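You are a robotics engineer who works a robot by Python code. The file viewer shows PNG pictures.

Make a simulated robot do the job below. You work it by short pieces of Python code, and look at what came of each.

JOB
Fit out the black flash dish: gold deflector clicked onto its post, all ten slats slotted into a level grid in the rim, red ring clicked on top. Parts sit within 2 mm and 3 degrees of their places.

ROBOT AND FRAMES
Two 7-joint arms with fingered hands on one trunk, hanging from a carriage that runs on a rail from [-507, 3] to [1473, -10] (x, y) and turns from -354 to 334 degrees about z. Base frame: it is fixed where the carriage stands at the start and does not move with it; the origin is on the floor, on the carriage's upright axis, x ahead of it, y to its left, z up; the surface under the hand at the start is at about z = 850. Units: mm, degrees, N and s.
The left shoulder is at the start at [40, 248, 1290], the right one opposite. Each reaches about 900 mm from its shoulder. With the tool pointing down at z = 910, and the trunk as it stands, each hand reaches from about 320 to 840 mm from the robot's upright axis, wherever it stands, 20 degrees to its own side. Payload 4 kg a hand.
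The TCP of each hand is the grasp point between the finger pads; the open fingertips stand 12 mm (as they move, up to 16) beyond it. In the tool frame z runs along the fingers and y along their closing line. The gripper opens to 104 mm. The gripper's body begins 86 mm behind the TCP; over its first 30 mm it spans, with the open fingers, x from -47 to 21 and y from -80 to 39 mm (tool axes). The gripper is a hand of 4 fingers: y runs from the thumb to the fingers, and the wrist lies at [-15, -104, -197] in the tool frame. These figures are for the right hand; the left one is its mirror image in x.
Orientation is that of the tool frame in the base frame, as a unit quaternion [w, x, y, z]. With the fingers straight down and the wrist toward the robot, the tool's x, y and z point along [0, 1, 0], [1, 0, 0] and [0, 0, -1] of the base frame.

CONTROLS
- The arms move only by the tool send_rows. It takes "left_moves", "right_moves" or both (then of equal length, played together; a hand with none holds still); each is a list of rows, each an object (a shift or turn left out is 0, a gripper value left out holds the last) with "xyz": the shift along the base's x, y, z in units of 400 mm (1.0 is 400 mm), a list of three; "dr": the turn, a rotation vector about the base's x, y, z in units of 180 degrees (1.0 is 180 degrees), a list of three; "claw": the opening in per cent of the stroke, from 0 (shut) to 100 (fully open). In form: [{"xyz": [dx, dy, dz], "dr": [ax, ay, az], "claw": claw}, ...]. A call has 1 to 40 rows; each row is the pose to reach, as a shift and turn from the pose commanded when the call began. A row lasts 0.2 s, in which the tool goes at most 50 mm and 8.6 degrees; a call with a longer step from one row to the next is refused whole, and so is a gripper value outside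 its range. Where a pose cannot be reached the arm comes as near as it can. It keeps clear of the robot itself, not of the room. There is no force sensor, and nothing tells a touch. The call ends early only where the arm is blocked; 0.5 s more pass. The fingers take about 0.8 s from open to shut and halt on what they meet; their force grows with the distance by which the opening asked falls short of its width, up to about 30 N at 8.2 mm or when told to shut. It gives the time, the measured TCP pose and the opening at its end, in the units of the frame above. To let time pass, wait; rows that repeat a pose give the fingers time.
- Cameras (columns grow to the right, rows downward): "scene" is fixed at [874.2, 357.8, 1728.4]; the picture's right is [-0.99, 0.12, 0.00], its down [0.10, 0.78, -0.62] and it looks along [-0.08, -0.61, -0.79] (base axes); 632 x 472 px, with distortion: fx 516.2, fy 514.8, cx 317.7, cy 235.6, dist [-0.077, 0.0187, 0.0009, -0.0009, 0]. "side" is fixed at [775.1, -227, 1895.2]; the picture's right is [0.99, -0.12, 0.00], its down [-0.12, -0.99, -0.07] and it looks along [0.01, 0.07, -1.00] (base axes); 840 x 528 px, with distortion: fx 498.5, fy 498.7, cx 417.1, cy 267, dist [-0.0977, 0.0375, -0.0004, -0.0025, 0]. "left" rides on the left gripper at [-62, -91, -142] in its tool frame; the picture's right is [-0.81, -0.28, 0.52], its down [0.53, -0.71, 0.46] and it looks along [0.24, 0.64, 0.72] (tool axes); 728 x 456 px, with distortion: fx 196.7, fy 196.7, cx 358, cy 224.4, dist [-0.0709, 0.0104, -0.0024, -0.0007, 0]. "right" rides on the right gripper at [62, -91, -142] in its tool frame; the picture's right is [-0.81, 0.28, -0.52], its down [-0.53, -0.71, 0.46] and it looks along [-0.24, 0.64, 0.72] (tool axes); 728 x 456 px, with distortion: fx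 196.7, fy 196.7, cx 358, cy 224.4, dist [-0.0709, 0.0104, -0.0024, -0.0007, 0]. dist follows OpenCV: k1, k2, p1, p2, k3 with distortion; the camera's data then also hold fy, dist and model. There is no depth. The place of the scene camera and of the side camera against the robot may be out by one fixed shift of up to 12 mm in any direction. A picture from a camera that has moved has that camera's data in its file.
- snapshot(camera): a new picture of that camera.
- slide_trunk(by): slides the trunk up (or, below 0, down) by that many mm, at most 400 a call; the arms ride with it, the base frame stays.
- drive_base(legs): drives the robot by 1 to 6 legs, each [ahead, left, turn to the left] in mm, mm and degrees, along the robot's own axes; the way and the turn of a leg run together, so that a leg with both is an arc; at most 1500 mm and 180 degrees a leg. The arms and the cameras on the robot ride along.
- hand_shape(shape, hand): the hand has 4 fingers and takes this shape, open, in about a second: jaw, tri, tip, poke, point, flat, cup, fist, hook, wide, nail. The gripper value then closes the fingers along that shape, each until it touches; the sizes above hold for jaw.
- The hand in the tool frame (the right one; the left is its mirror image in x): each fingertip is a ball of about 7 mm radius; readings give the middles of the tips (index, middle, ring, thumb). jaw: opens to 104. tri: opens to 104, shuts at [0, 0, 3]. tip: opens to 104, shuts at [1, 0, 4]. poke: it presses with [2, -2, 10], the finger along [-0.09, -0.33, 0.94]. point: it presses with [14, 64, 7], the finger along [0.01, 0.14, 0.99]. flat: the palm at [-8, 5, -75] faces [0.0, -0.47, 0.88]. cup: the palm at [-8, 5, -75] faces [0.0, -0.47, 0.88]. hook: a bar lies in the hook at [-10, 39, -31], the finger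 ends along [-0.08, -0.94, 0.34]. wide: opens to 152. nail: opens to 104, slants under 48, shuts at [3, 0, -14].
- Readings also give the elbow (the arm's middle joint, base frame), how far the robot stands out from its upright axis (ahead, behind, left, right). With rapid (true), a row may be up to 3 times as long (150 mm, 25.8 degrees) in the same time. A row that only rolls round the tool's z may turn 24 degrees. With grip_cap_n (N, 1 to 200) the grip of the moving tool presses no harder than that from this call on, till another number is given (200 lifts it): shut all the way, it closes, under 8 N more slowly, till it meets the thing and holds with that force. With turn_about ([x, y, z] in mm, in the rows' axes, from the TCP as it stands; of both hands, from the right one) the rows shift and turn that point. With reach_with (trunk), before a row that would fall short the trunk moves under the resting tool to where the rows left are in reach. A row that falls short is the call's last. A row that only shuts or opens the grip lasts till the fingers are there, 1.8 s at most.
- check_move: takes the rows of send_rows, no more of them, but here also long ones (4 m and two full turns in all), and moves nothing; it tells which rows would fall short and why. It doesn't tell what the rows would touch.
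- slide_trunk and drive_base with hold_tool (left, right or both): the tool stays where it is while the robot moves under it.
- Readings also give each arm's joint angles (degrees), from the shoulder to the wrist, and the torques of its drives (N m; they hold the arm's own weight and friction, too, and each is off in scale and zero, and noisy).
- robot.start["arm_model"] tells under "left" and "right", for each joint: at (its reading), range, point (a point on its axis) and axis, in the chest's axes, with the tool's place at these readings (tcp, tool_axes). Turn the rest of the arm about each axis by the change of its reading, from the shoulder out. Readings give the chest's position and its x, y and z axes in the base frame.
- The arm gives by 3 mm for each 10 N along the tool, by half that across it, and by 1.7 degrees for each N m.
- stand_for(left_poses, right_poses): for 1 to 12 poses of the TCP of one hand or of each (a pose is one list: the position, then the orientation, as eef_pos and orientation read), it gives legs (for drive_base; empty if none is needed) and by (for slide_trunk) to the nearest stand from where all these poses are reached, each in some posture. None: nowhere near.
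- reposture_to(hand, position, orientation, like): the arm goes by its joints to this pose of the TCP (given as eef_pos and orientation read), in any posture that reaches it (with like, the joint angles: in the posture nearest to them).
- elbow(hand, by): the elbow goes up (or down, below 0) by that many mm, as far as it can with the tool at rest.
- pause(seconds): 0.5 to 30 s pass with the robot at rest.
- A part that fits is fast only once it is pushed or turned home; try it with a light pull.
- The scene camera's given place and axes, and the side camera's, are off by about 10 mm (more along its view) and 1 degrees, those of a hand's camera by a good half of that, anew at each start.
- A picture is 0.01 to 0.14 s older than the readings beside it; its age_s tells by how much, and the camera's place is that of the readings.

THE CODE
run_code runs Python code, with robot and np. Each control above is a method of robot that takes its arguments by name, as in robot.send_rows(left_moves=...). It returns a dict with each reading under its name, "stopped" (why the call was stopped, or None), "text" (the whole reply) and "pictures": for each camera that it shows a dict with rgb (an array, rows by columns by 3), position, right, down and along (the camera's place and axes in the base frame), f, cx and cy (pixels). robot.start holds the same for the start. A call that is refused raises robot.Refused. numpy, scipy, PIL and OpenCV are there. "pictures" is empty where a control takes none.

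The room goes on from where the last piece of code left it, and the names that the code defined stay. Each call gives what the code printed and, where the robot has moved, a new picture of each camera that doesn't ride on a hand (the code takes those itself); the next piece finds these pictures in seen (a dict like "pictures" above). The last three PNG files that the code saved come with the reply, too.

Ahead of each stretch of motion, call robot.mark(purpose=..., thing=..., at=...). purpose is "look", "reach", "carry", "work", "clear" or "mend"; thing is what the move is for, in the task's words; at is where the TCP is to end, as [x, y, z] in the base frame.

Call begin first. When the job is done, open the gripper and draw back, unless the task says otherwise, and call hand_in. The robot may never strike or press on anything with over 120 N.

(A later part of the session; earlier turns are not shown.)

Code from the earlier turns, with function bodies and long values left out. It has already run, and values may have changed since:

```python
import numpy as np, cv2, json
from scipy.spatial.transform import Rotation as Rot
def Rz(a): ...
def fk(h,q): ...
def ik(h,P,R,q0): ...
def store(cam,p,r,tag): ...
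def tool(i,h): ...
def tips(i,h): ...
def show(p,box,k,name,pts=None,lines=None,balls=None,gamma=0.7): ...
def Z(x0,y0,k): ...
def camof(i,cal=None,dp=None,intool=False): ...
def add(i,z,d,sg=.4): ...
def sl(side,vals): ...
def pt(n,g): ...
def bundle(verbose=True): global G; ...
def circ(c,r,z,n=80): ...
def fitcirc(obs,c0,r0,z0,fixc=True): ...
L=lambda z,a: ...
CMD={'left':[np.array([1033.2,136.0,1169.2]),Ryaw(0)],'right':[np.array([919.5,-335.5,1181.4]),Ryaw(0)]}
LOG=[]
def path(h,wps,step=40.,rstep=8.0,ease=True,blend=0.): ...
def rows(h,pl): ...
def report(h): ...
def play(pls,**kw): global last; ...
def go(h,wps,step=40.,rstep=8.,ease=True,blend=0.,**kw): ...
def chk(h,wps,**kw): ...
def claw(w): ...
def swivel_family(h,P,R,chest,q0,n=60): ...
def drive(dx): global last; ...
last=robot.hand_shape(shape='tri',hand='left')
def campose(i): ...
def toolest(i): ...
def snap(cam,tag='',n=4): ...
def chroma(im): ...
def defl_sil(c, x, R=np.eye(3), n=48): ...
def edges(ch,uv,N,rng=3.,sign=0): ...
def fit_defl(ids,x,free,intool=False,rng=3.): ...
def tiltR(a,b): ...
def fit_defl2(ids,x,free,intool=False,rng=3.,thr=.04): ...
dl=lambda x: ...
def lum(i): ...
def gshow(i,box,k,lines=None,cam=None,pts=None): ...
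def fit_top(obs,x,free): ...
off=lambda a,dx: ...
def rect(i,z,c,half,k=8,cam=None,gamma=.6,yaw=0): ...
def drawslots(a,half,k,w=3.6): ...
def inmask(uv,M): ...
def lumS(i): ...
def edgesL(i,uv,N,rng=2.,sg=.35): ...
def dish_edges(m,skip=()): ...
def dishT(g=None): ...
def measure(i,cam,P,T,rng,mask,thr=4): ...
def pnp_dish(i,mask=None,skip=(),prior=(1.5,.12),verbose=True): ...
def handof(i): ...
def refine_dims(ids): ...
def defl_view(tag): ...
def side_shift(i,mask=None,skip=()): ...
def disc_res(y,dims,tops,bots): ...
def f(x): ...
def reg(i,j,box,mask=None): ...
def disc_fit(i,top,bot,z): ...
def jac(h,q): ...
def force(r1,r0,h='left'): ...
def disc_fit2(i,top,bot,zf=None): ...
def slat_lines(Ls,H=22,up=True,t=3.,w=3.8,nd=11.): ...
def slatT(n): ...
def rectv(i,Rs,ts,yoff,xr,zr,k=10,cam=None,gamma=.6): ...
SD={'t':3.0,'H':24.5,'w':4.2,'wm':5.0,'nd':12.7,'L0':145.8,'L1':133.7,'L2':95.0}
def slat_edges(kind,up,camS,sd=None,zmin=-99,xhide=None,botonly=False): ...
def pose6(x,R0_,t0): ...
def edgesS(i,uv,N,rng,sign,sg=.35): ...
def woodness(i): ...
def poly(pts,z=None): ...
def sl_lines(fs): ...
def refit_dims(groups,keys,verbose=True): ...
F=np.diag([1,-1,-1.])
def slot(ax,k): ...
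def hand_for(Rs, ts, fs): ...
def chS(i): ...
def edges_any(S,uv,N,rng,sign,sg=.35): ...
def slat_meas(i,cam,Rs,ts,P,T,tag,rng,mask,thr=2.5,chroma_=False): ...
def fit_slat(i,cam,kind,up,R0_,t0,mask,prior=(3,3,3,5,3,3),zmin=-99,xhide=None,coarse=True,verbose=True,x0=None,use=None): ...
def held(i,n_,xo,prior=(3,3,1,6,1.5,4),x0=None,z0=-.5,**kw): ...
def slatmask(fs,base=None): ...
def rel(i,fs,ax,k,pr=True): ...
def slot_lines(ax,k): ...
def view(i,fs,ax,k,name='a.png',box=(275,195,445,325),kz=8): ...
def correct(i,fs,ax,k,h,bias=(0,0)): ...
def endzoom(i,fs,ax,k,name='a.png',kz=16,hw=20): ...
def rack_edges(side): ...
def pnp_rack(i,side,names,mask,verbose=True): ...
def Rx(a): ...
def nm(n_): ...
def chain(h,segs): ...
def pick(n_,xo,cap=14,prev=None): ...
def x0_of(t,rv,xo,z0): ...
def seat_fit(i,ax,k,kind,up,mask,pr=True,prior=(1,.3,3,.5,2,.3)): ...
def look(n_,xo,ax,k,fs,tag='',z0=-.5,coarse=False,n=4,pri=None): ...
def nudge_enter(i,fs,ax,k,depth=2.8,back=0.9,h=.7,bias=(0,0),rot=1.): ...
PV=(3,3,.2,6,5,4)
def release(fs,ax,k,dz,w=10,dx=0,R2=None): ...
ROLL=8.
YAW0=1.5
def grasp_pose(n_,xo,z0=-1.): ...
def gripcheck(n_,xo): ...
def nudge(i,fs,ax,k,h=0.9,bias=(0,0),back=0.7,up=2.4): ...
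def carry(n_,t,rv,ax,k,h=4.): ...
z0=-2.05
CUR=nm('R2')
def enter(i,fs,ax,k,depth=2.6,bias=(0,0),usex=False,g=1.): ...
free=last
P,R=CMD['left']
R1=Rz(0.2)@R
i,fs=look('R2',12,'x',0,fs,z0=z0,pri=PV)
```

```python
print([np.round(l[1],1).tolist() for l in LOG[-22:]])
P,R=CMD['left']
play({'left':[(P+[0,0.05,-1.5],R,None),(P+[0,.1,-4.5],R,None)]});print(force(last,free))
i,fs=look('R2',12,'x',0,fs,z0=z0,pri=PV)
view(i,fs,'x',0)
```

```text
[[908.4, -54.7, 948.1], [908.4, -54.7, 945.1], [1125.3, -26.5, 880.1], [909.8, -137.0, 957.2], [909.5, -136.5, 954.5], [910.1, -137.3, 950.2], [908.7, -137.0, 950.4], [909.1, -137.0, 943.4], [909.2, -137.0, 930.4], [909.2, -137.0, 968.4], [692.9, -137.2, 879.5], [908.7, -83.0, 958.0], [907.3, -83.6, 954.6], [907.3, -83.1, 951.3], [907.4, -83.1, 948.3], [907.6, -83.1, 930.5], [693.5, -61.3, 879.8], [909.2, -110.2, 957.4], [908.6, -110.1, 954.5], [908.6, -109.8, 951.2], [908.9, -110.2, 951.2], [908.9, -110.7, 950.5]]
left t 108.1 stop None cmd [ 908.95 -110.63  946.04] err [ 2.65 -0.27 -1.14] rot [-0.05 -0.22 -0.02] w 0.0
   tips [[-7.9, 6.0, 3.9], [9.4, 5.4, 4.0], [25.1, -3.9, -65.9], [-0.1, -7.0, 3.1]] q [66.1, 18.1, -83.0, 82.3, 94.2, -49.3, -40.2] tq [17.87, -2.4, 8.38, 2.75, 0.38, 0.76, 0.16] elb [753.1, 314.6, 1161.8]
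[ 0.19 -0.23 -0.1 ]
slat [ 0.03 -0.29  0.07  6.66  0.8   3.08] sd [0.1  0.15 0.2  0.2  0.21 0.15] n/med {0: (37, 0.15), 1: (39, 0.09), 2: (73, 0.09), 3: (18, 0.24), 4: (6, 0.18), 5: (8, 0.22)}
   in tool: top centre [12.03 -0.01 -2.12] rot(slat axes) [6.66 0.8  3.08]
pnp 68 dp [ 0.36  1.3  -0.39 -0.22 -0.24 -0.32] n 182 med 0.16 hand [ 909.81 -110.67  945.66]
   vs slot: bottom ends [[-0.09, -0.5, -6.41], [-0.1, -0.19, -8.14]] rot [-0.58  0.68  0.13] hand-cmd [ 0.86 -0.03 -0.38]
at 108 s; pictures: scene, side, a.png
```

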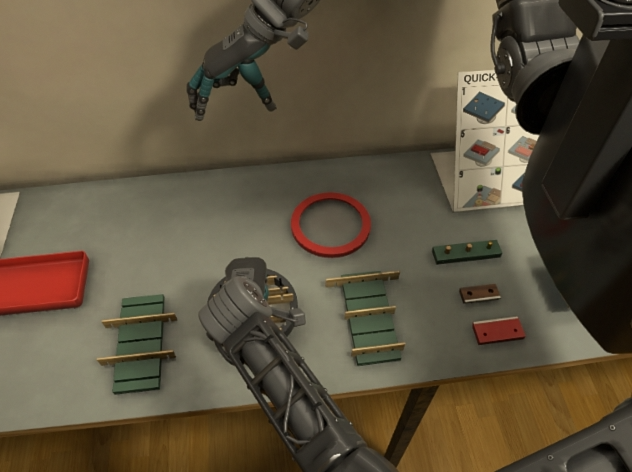

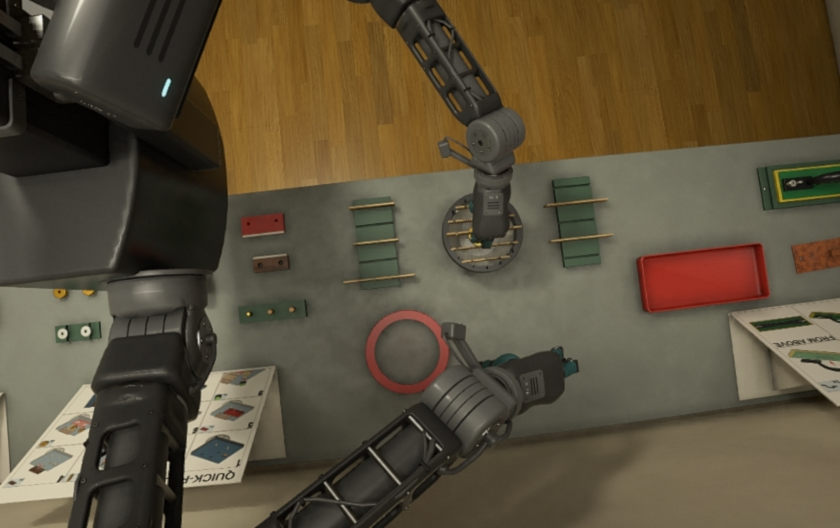

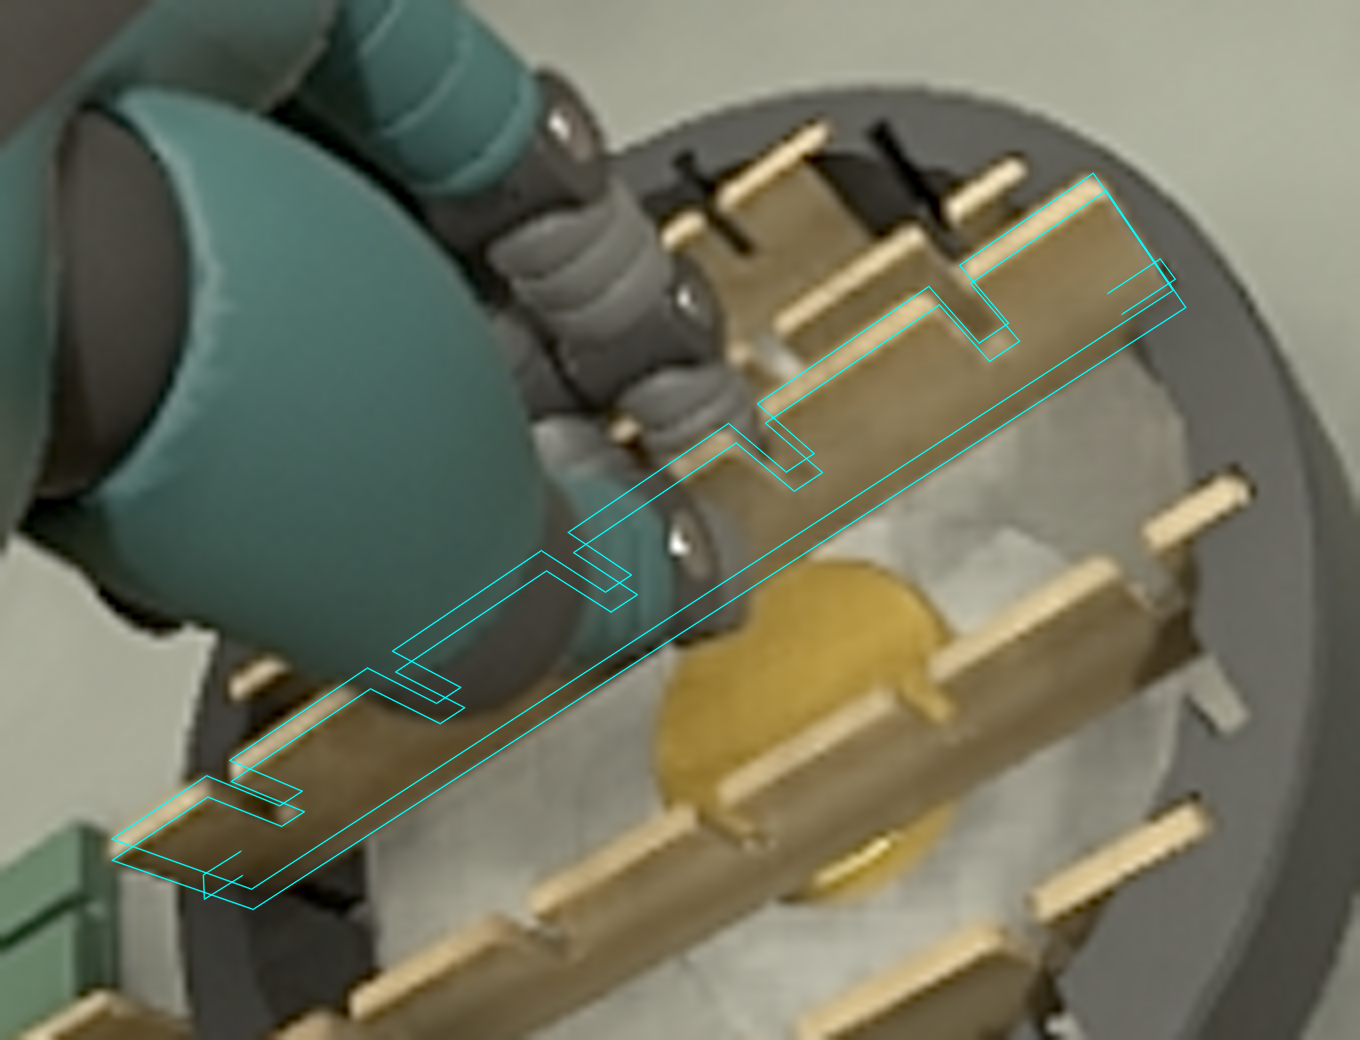

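```python
i=release(fs,'x',0,15.5,w=9)
```

```text
left t 110.2 stop None cmd [ 908.95 -110.63  930.54] err [ 2.45 -0.87 -1.34] rot [-0.05 -0.22 -0.02] w 9.8
   tips [[-8.9, 11.1, 3.9], [9.6, 12.2, 3.4], [24.2, -7.4, -56.0], [0.0, -12.5, 2.9]] q [65.4, 17.8, -84.4, 80.9, 94.9, -47.7, -41.9] tq [18.18, -1.94, 8.31, 3.0, 0.45, 0.66, 0.17] elb [749.4, 313.6, 1160.8]
force [-0.29  0.68  0.72]
pnp 69 dp [-0.44  1.91 -0.05 -0.15 -0.17 -0.18] n 183 med 0.21 hand [ 910.06 -110.63  930.62]
   seated x 0 x [-0.06 -0.6  -0.85 -0.17 -0.45  0.02] n 79
at 110 s; pictures: scene, side, a.png
```

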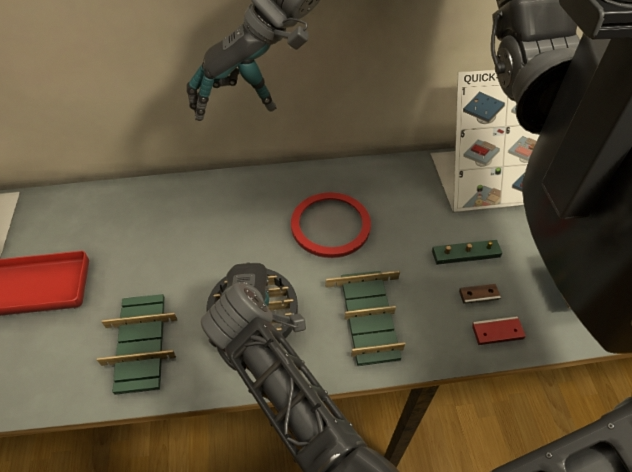

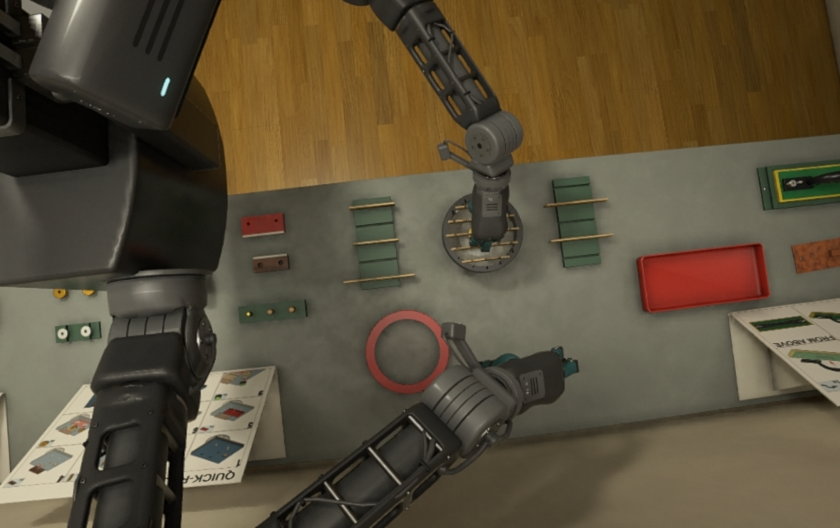

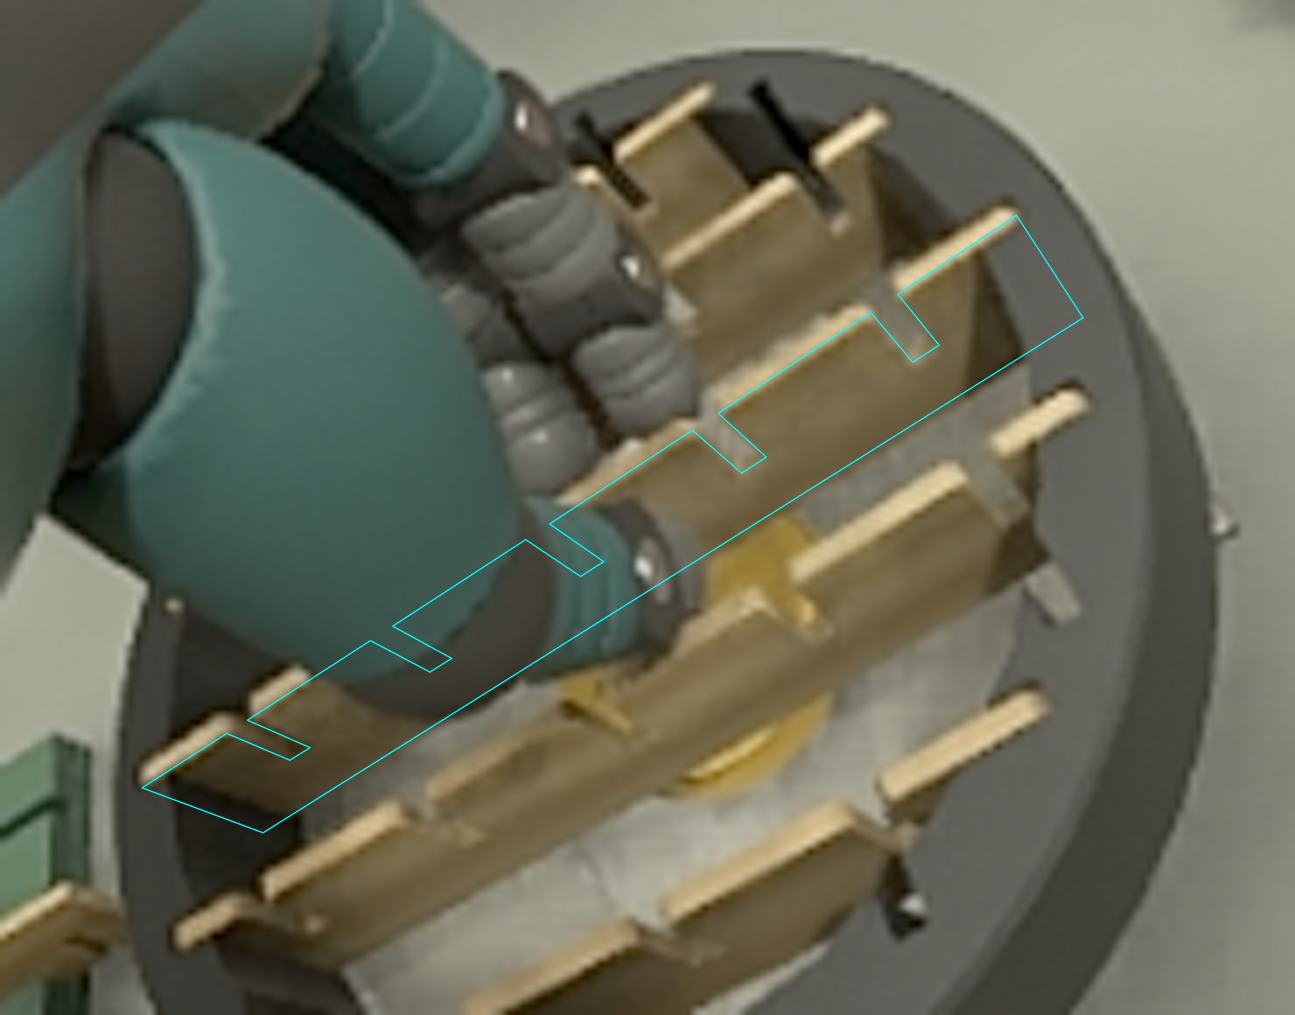

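```python
fs0=dict(R=F@Rz(YAW0)@Rx(ROLL),t=np.array([13.5,0.4,-1.5]))
Pg,Rg=grasp_pose('R5',13.5);print(Pg)
for k in(0,-2,2):
    Rs,ts=slot('y',k);Ph,Rh=hand_for(Rs,ts+[0,0,SD['H']+4],fs0);print(k,Ph,Rh.round(2).tolist())
    chk('left',[(Pg+[0,0,70],Rg,None),(Ph+[0,0,15],Rh,None),(Ph-[0,0,15],Rh,None)],step=45,rstep=8.4)
print([ (j['range']) for j in robot.start['arm_model']['left']['joints']] if 'joints' in robot.start['arm_model']['left'] else robot.start['arm_model']['left'])
```

```text
[ 692.58 -175.14  879.81]
0 [ 921.   -124.45  957.52] [[0.03, 0.99, 0.14], [1.0, -0.03, -0.0], [0.0, 0.14, -0.99]]
every row is in reach
left fingertips at the last pose, as now bent (base frame): [[933.0, -134.0, 939.0], [935.0, -116.0, 939.0], [908.0, -100.0, 996.0], [910.0, -125.0, 937.0]]
-2 [ 867.06 -124.1   957.52] [[0.03, 0.99, 0.14], [1.0, -0.03, -0.0], [0.0, 0.14, -0.99]]
every row is in reach
left fingertips at the last pose, as now bent (base frame): [[879.0, -134.0, 939.0], [881.0, -116.0, 939.0], [854.0, -99.0, 996.0], [856.0, -124.0, 937.0]]
2 [ 974.94 -124.8   957.52] [[0.03, 0.99, 0.14], [1.0, -0.03, -0.0], [0.0, 0.14, -0.99]]
every row is in reach
left fingertips at the last pose, as now bent (base frame): [[987.0, -135.0, 939.0], [989.0, -117.0, 939.0], [962.0, -100.0, 996.0], [964.0, -125.0, 937.0]]
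{'at': [49.44, 6.31, -19.57, 100.4, 10.62, -109.84, 21.68], 'range': [[-66.0, 170.0], [-23.0, 147.0], [-147.0, 147.0], [2.0, 144.0], [-164.0, 164.0], [-115.0, 115.0], [-172.0, 172.0]], 'point': [[40.0, 176.5, 0.0], [40.0, 248.3, 0.0], [113.5, 259.0, -62.9], [304.7, 273.7, -188.4], [386.7, 236.1, -114.4], [504.7, 153.1, 76.1], [537.8, 153.1, 32.2]], 'axis': [[0.0, -1.0, 0.0], [0.6502, 0.0, 0.7597], [-0.7551, -0.1099, 0.6463], [-0.1392, -0.9365, -0.3218], [-0.4938, 0.3473, -0.7972], [-0.2949, -0.9293, -0.2222], [-0.6018, 0.0, 0.7986]], 'slides': [False, False, False, False, False, False, False], 'tcp': [609.2, 138.1, -121.1], 'tool_axes': [[-0.0001, 1.0, -0.0001], [1.0, 0.0001, 0.0], [0.0, -0.0001, -1.0]]}
at 110 s; pictures: scene, side
```

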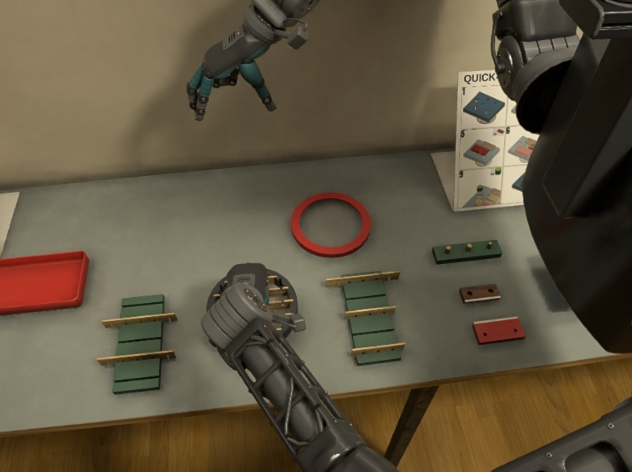

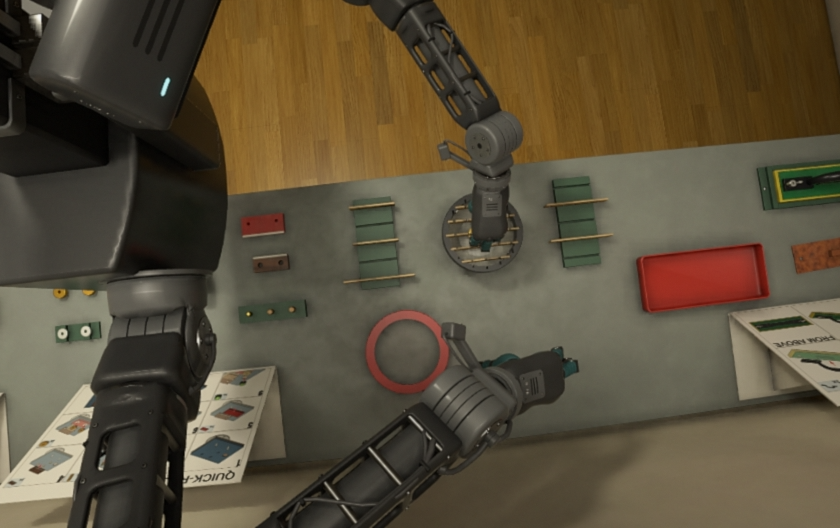

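```python
pick('R5',13.5)
i,fw,t,rv=gripcheck('R5',13.5)
```

```text
left t 114.1 stop None cmd [ 692.58 -175.14  879.81] err [ 1.32 -0.66 -0.91] rot [ 0.08 -0.17 -0.1 ] w 1.5
   tips [[-7.8, 6.1, 3.9], [8.1, 5.9, 3.3], [24.8, -6.8, -58.0], [0.0, -7.3, 1.8]] q [56.6, 15.8, -97.7, 108.0, 49.3, -40.5, 6.3] tq [12.44, -3.6, 7.49, 4.52, 0.05, 0.93, 0.16] elb [723.5, 307.4, 1109.5]
neighbours [('R3', array([-0.62,  0.27, -0.44]), 143)]
slat [-0.21  0.84 -0.27 -1.24  0.15  0.59] sd [0.12 0.35 0.4  0.32 0.24 0.2 ] n/med {0: (50, 0.29), 1: (56, 0.11), 2: (20, 0.14), 3: (18, 0.15), 4: (6, 0.72)}
in tool [13.27 -0.41 -0.84] [6.66 0.22 2.05]
at 114 s; pictures: scene, side, a.png
```

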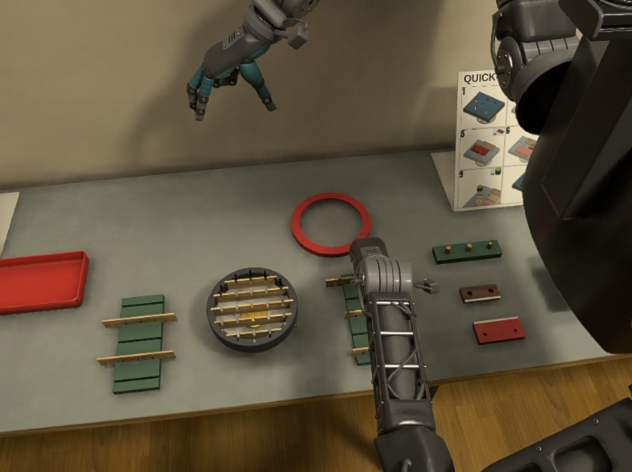

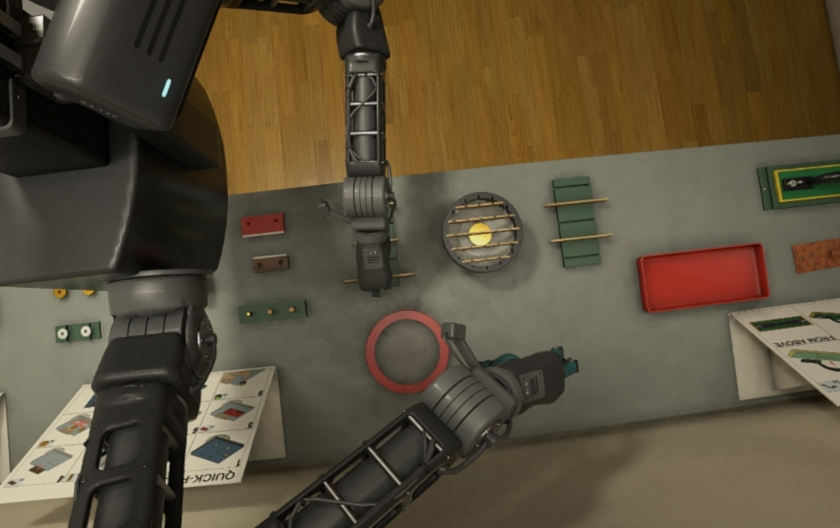

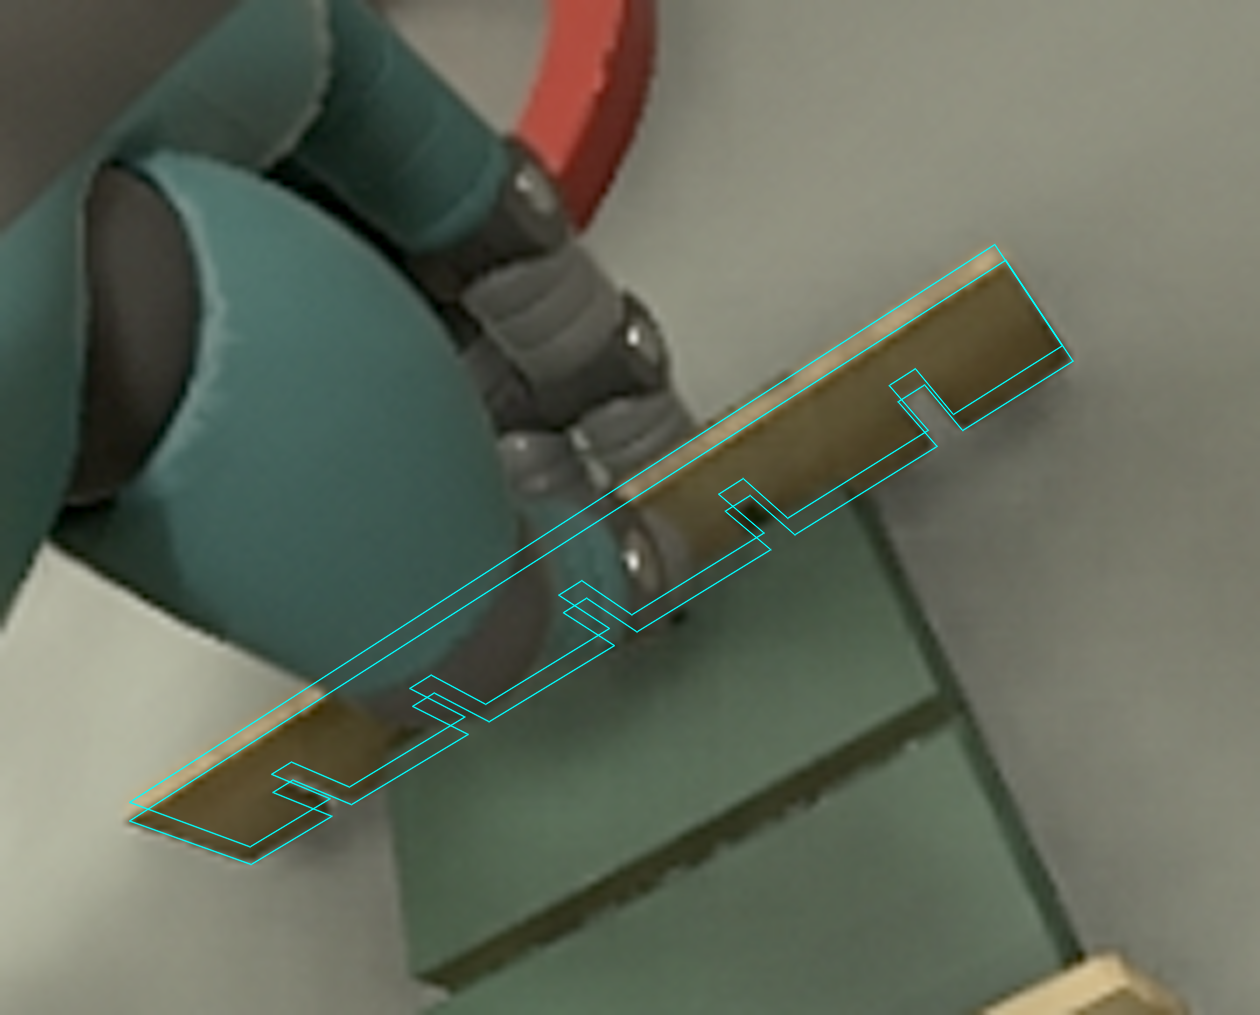

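```python
z0=-0.8;CUR=nm('R5');print(CUR)
carry('R5',t,rv,'y',0,h=4.5)
i,fs=look('R5',13.5,'y',0,dict(x=x0_of(t,rv,13.5,z0)),z0=z0,coarse=True)
view(i,fs,'y',0)
```

```text
long slat, notches down
left t 118.4 stop None cmd [ 921.57 -124.24  958.75] err [ 0.33  0.84 -0.85] rot [ 0.05  0.42 -0.  ] w 1.1
   tips [[-8.8, 5.0, 3.9], [10.1, 4.6, 3.0], [25.4, -3.6, -65.9], [0.0, -7.3, 1.8]] q [52.6, 3.9, -76.6, 93.4, 10.3, -90.4, 74.8] tq [14.96, -4.9, 6.97, 4.62, -0.8, 0.47, 0.2] elb [721.4, 235.7, 1098.6]
slat [-0.21 -0.02  0.13  7.54 -0.18  1.43] sd [0.1  0.13 0.19 0.21 0.17 0.12] n/med {0: (50, 0.08), 1: (52, 0.09), 2: (53, 0.12), 3: (18, 0.14), 4: (6, 0.29)}
   in tool: top centre [13.29 -0.28 -0.93] rot(slat axes) [ 7.54 -0.18  1.43]
pnp 71 dp [ 1.43 -0.01  0.28  0.44 -0.38  0.12] n 156 med 0.17 hand [ 922.07 -123.23  958.02]
   vs slot: bottom ends [[1.42, 0.39, 2.84], [1.4, -0.81, 5.14]] rot [ 0.85 -0.91 -0.46] hand-cmd [ 0.5   1.01 -0.73]
at 118 s; pictures: scene, side, a.png
```

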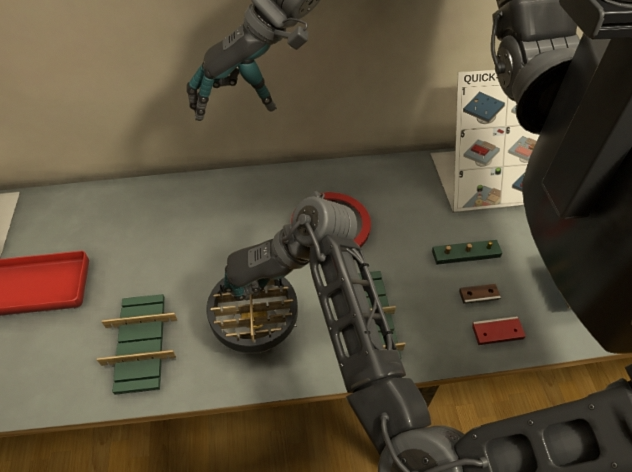

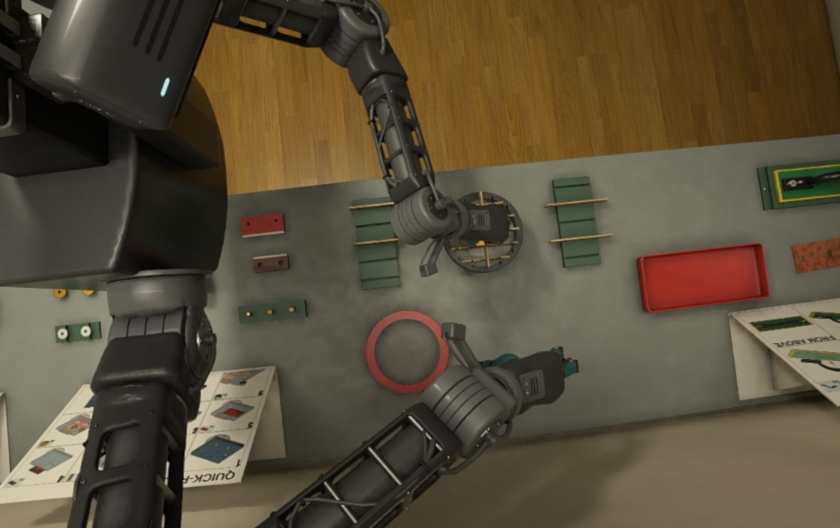

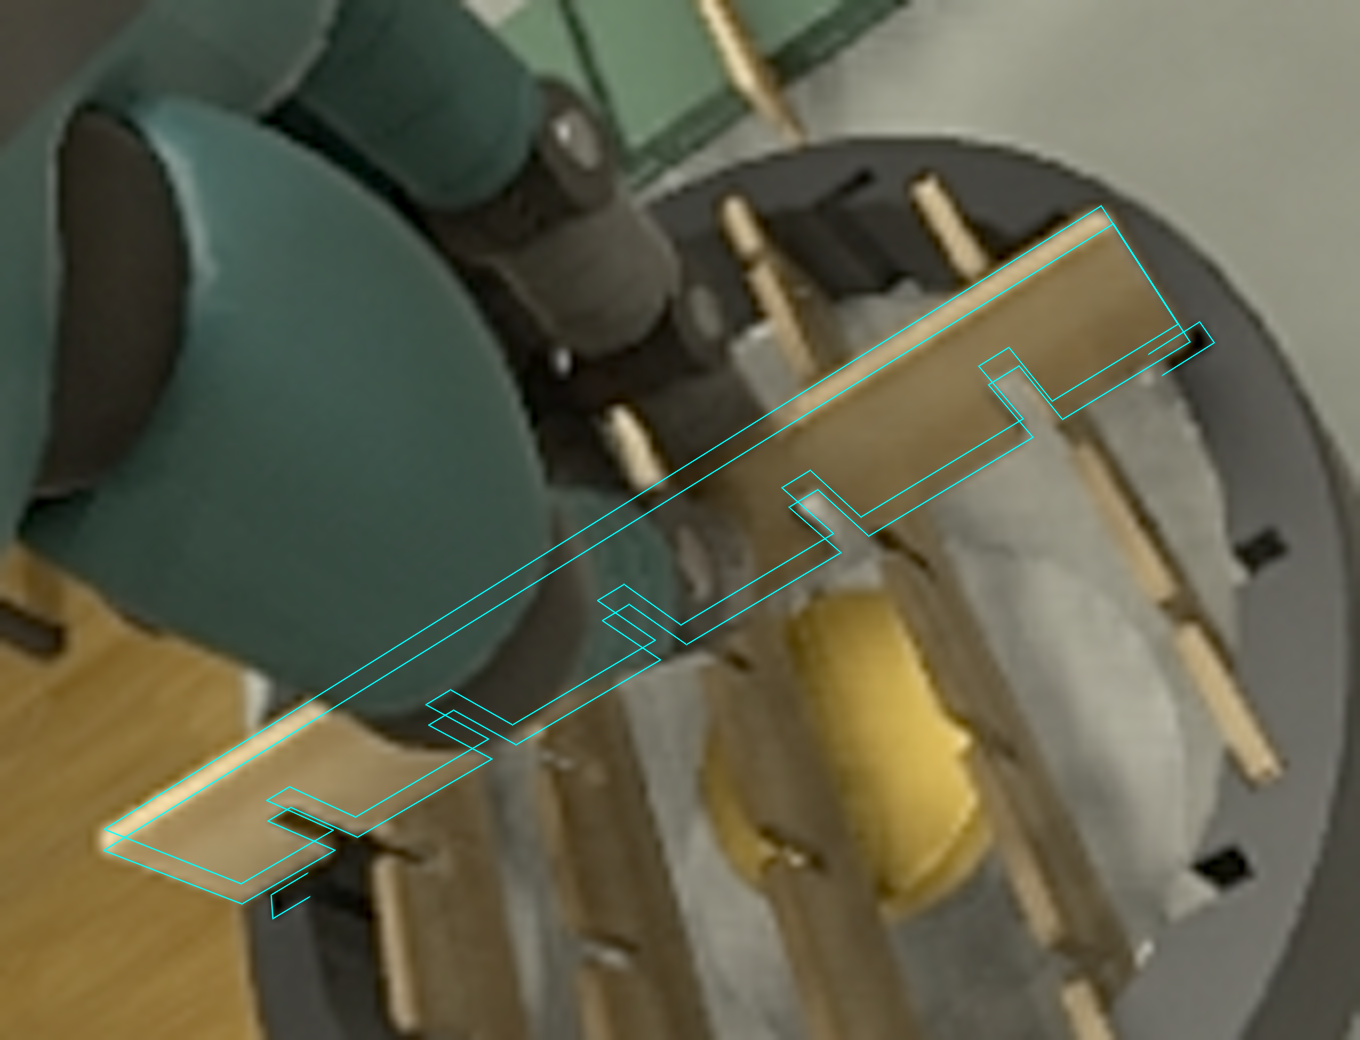

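```python
nudge(i,fs,'y',0,h=1.2)
i,fs=look('R5',13.5,'y',0,fs,z0=z0)
view(i,fs,'y',0)
```

```text
nudge [-0.46 -1.04 -2.57] [-0.91 -0.85  0.46]
left t 119.5 stop None cmd [ 921.11 -125.28  956.18] err [ 0.39 -1.32  0.02] rot [ 0.02  0.07 -0.12] w 1.1
   tips [[-8.8, 5.0, 3.9], [10.1, 4.6, 3.0], [25.4, -3.6, -65.9], [0.0, -7.3, 1.8]] q [52.0, 4.0, -77.1, 93.5, 8.6, -89.7, 76.2] tq [14.89, -5.76, 6.96, 4.57, -0.81, 0.39, 0.2] elb [721.7, 237.1, 1094.4]
slat [-0.14 -0.01  0.14  7.38 -0.22  1.41] sd [0.11 0.14 0.2  0.21 0.18 0.13] n/med {0: (50, 0.09), 1: (52, 0.09), 2: (51, 0.14), 3: (18, 0.15), 4: (6, 0.21)}
   in tool: top centre [13.36 -0.29 -0.94] rot(slat axes) [ 7.38 -0.22  1.41]
pnp 72 dp [-0.5   0.57 -1.09  0.55 -0.27  0.06] n 153 med 0.17 hand [ 922.55 -125.29  955.24]
   vs slot: bottom ends [[-0.89, -1.11, 0.84], [-0.89, -1.16, 1.2]] rot [-0.47 -0.14 -0.02] hand-cmd [ 1.44 -0.01 -0.94]
at 120 s; pictures: scene, side, a.png
```

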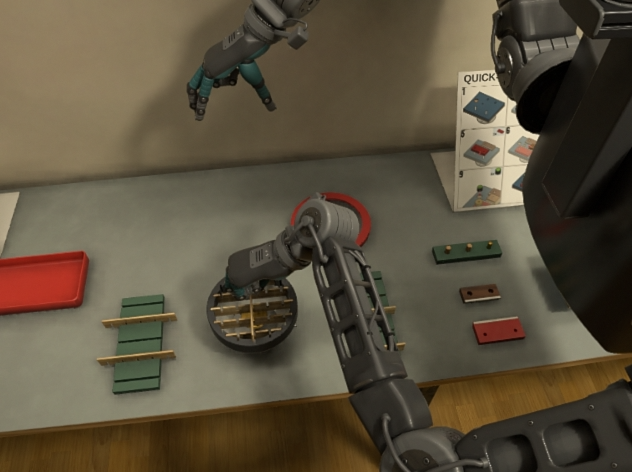

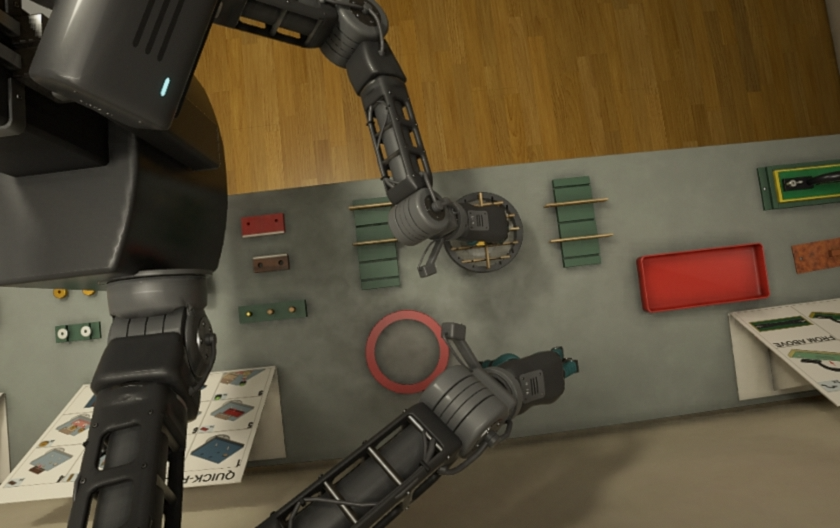

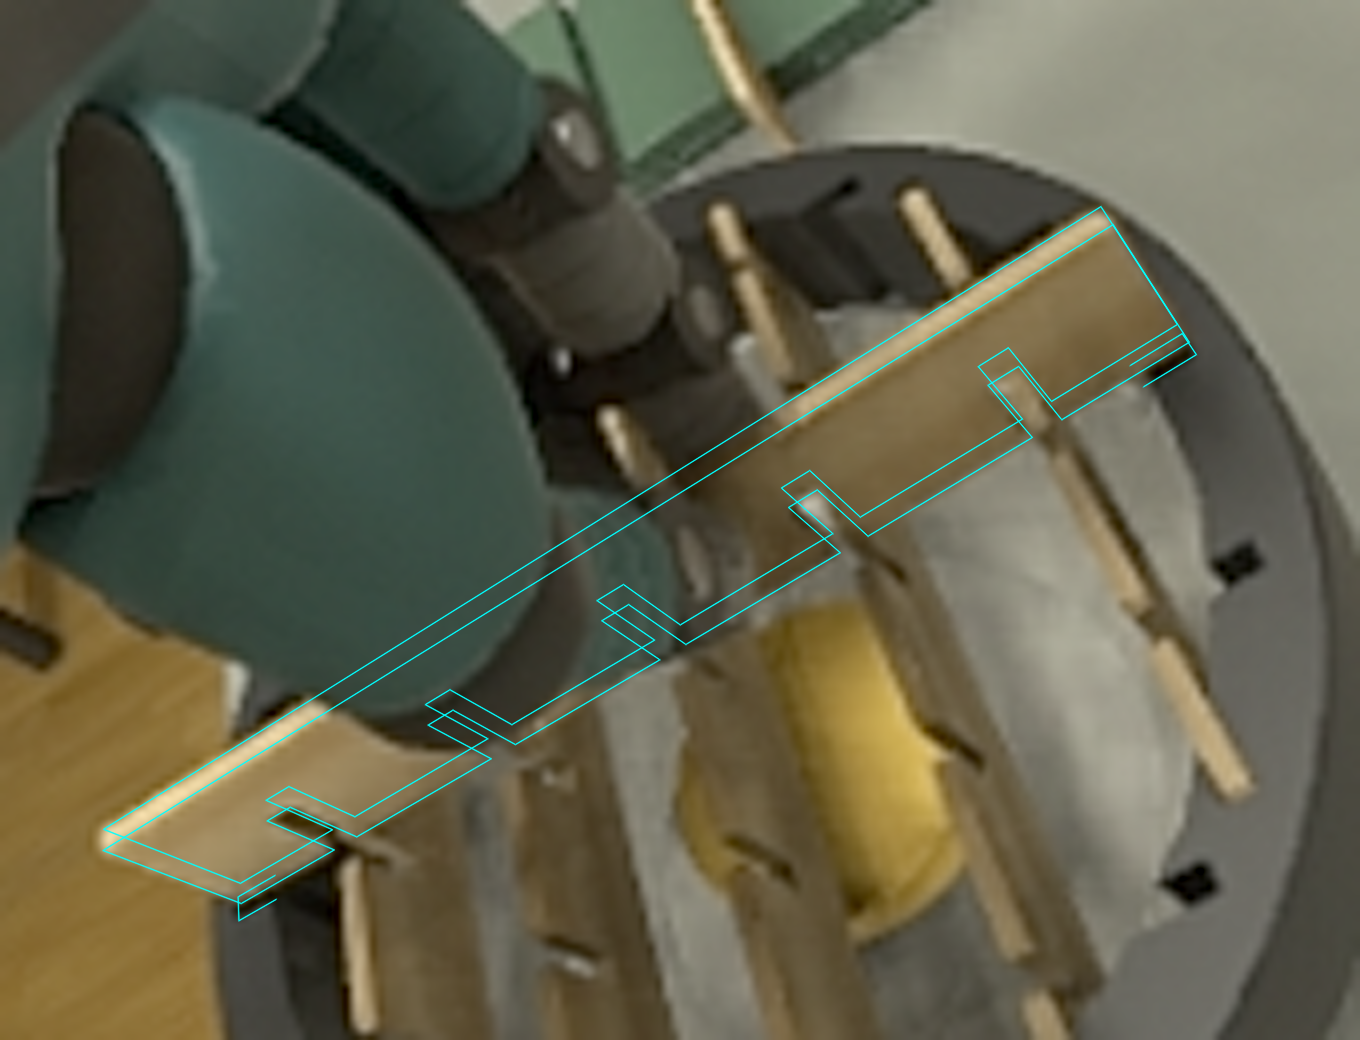

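```python
def shift(d,backv,up=1.6,R=None):
    P,R0_=CMD['left'];R=R0_ if R is None else R;P=P+np.array(d,float);b=np.array(backv,float)
    play({'left':[(P+b+[0,0,up+.2],R,None),(P+[0,0,up],R,None),(P+[0,0,up/2],R,None),(P,R,None)]})
shift([-1.13,0.89,-0.1],[-.6,.6,0])
i,fs=look('R5',13.5,'y',0,fs,z0=z0)
view(i,fs,'y',0)
```

```text
left t 120.6 stop None cmd [ 919.98 -124.39  956.08] err [ 0.42 -0.61 -0.38] rot [ 0.02  0.07 -0.12] w 1.1
   tips [[-8.8, 5.0, 3.9], [10.1, 4.6, 3.0], [25.4, -3.6, -65.9], [0.0, -7.3, 1.8]] q [51.9, 4.2, -77.1, 93.9, 8.6, -89.9, 76.2] tq [14.7, -5.31, 6.81, 4.36, -0.84, 0.45, 0.24] elb [718.3, 238.9, 1095.7]
slat [-0.2  -0.01  0.16  7.41 -0.21  1.43] sd [0.1  0.15 0.22 0.21 0.19 0.14] n/med {0: (50, 0.09), 1: (52, 0.08), 2: (52, 0.13), 3: (18, 0.11), 4: (6, 0.24)}
   in tool: top centre [13.3  -0.29 -0.96] rot(slat axes) [ 7.41 -0.21  1.43]
pnp 73 dp [ 0.35  1.12 -0.36  0.33 -0.34  0.07] n 157 med 0.17 hand [ 921.06 -124.16  955.34]
   vs slot: bottom ends [[0.12, 0.41, 1.1], [0.12, 0.38, 1.14]] rot [-0.39 -0.02 -0.01] hand-cmd [ 1.08  0.23 -0.74]
at 121 s; pictures: scene, side, a.png
```

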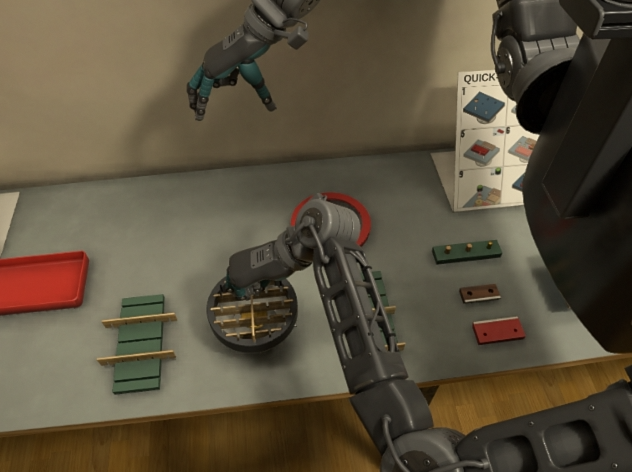

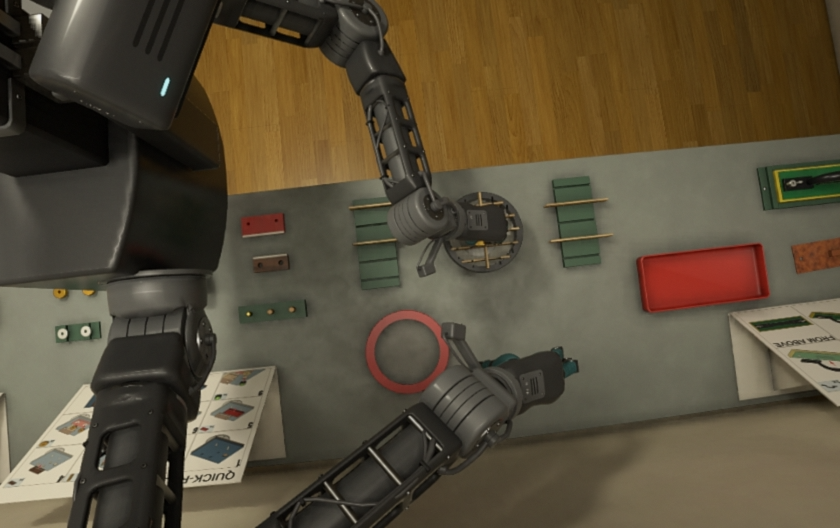

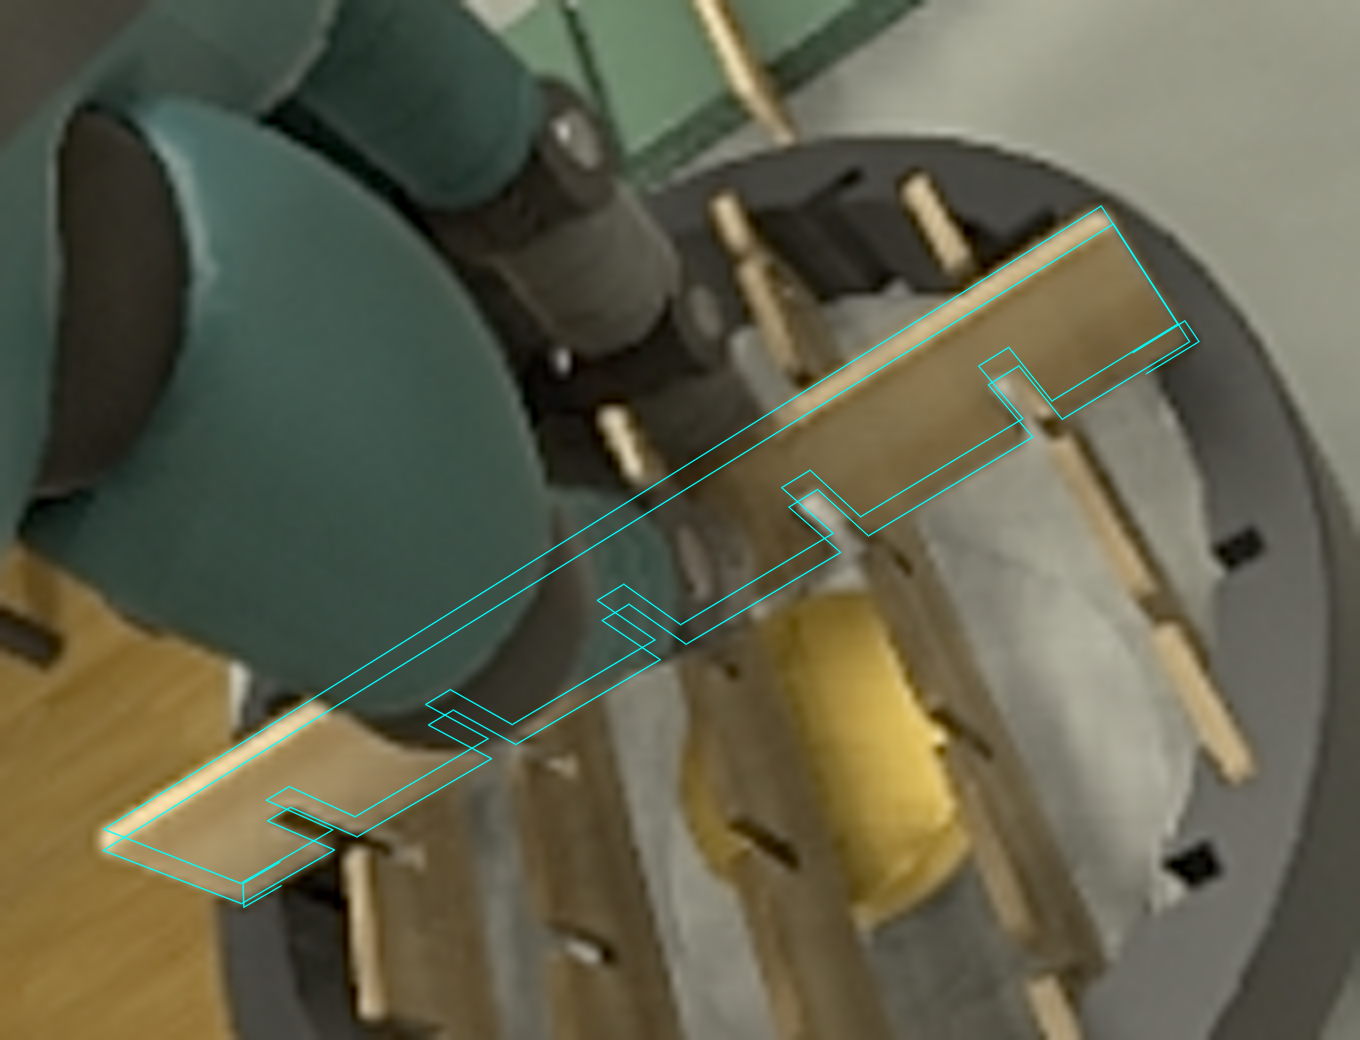

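```python
free=last
enter(i,fs,'y',0,g=0,bias=(0,0.1))
i,fs=look('R5',13.5,'y',0,fs,z0=z0,pri=PV)
view(i,fs,'y',0)
```

```text
enter shift [ 0.29 -0.    0.  ] yaw 0.0
left t 121.9 stop None cmd [ 920.27 -124.39  952.36] err [ 0.13 -0.61 -1.46] rot [ 0.02  0.07 -0.12] w 1.1
   tips [[-8.8, 5.0, 3.9], [10.1, 4.6, 3.0], [25.4, -3.6, -65.9], [0.0, -7.3, 1.8]] q [51.7, 4.2, -77.2, 93.6, 8.3, -89.5, 76.4] tq [14.88, -5.73, 6.8, 4.64, -0.79, 0.42, 0.22] elb [718.0, 237.9, 1094.0]
force [-0.82  0.19  0.75]
slat [-0.28  0.21  0.27  6.93 -0.26  1.94] sd [0.11 0.25 0.36 0.24 0.3  0.22] n/med {0: (50, 0.07), 1: (52, 0.11), 2: (53, 0.16), 3: (18, 0.19), 4: (6, 0.12)}
   in tool: top centre [13.22 -0.51 -1.07] rot(slat axes) [ 6.93 -0.26  1.94]
pnp 74 dp [-0.66  0.48  0.63  0.47 -0.23  0.1 ] n 166 med 0.19 hand [ 921.67 -124.24  951.6 ]
   vs slot: bottom ends [[-0.01, -0.82, -2.57], [-0.02, 0.55, -2.52]] rot [-0.77 -0.02  0.54] hand-cmd [ 1.39  0.16 -0.76]
at 122 s; pictures: scene, side, a.png
```

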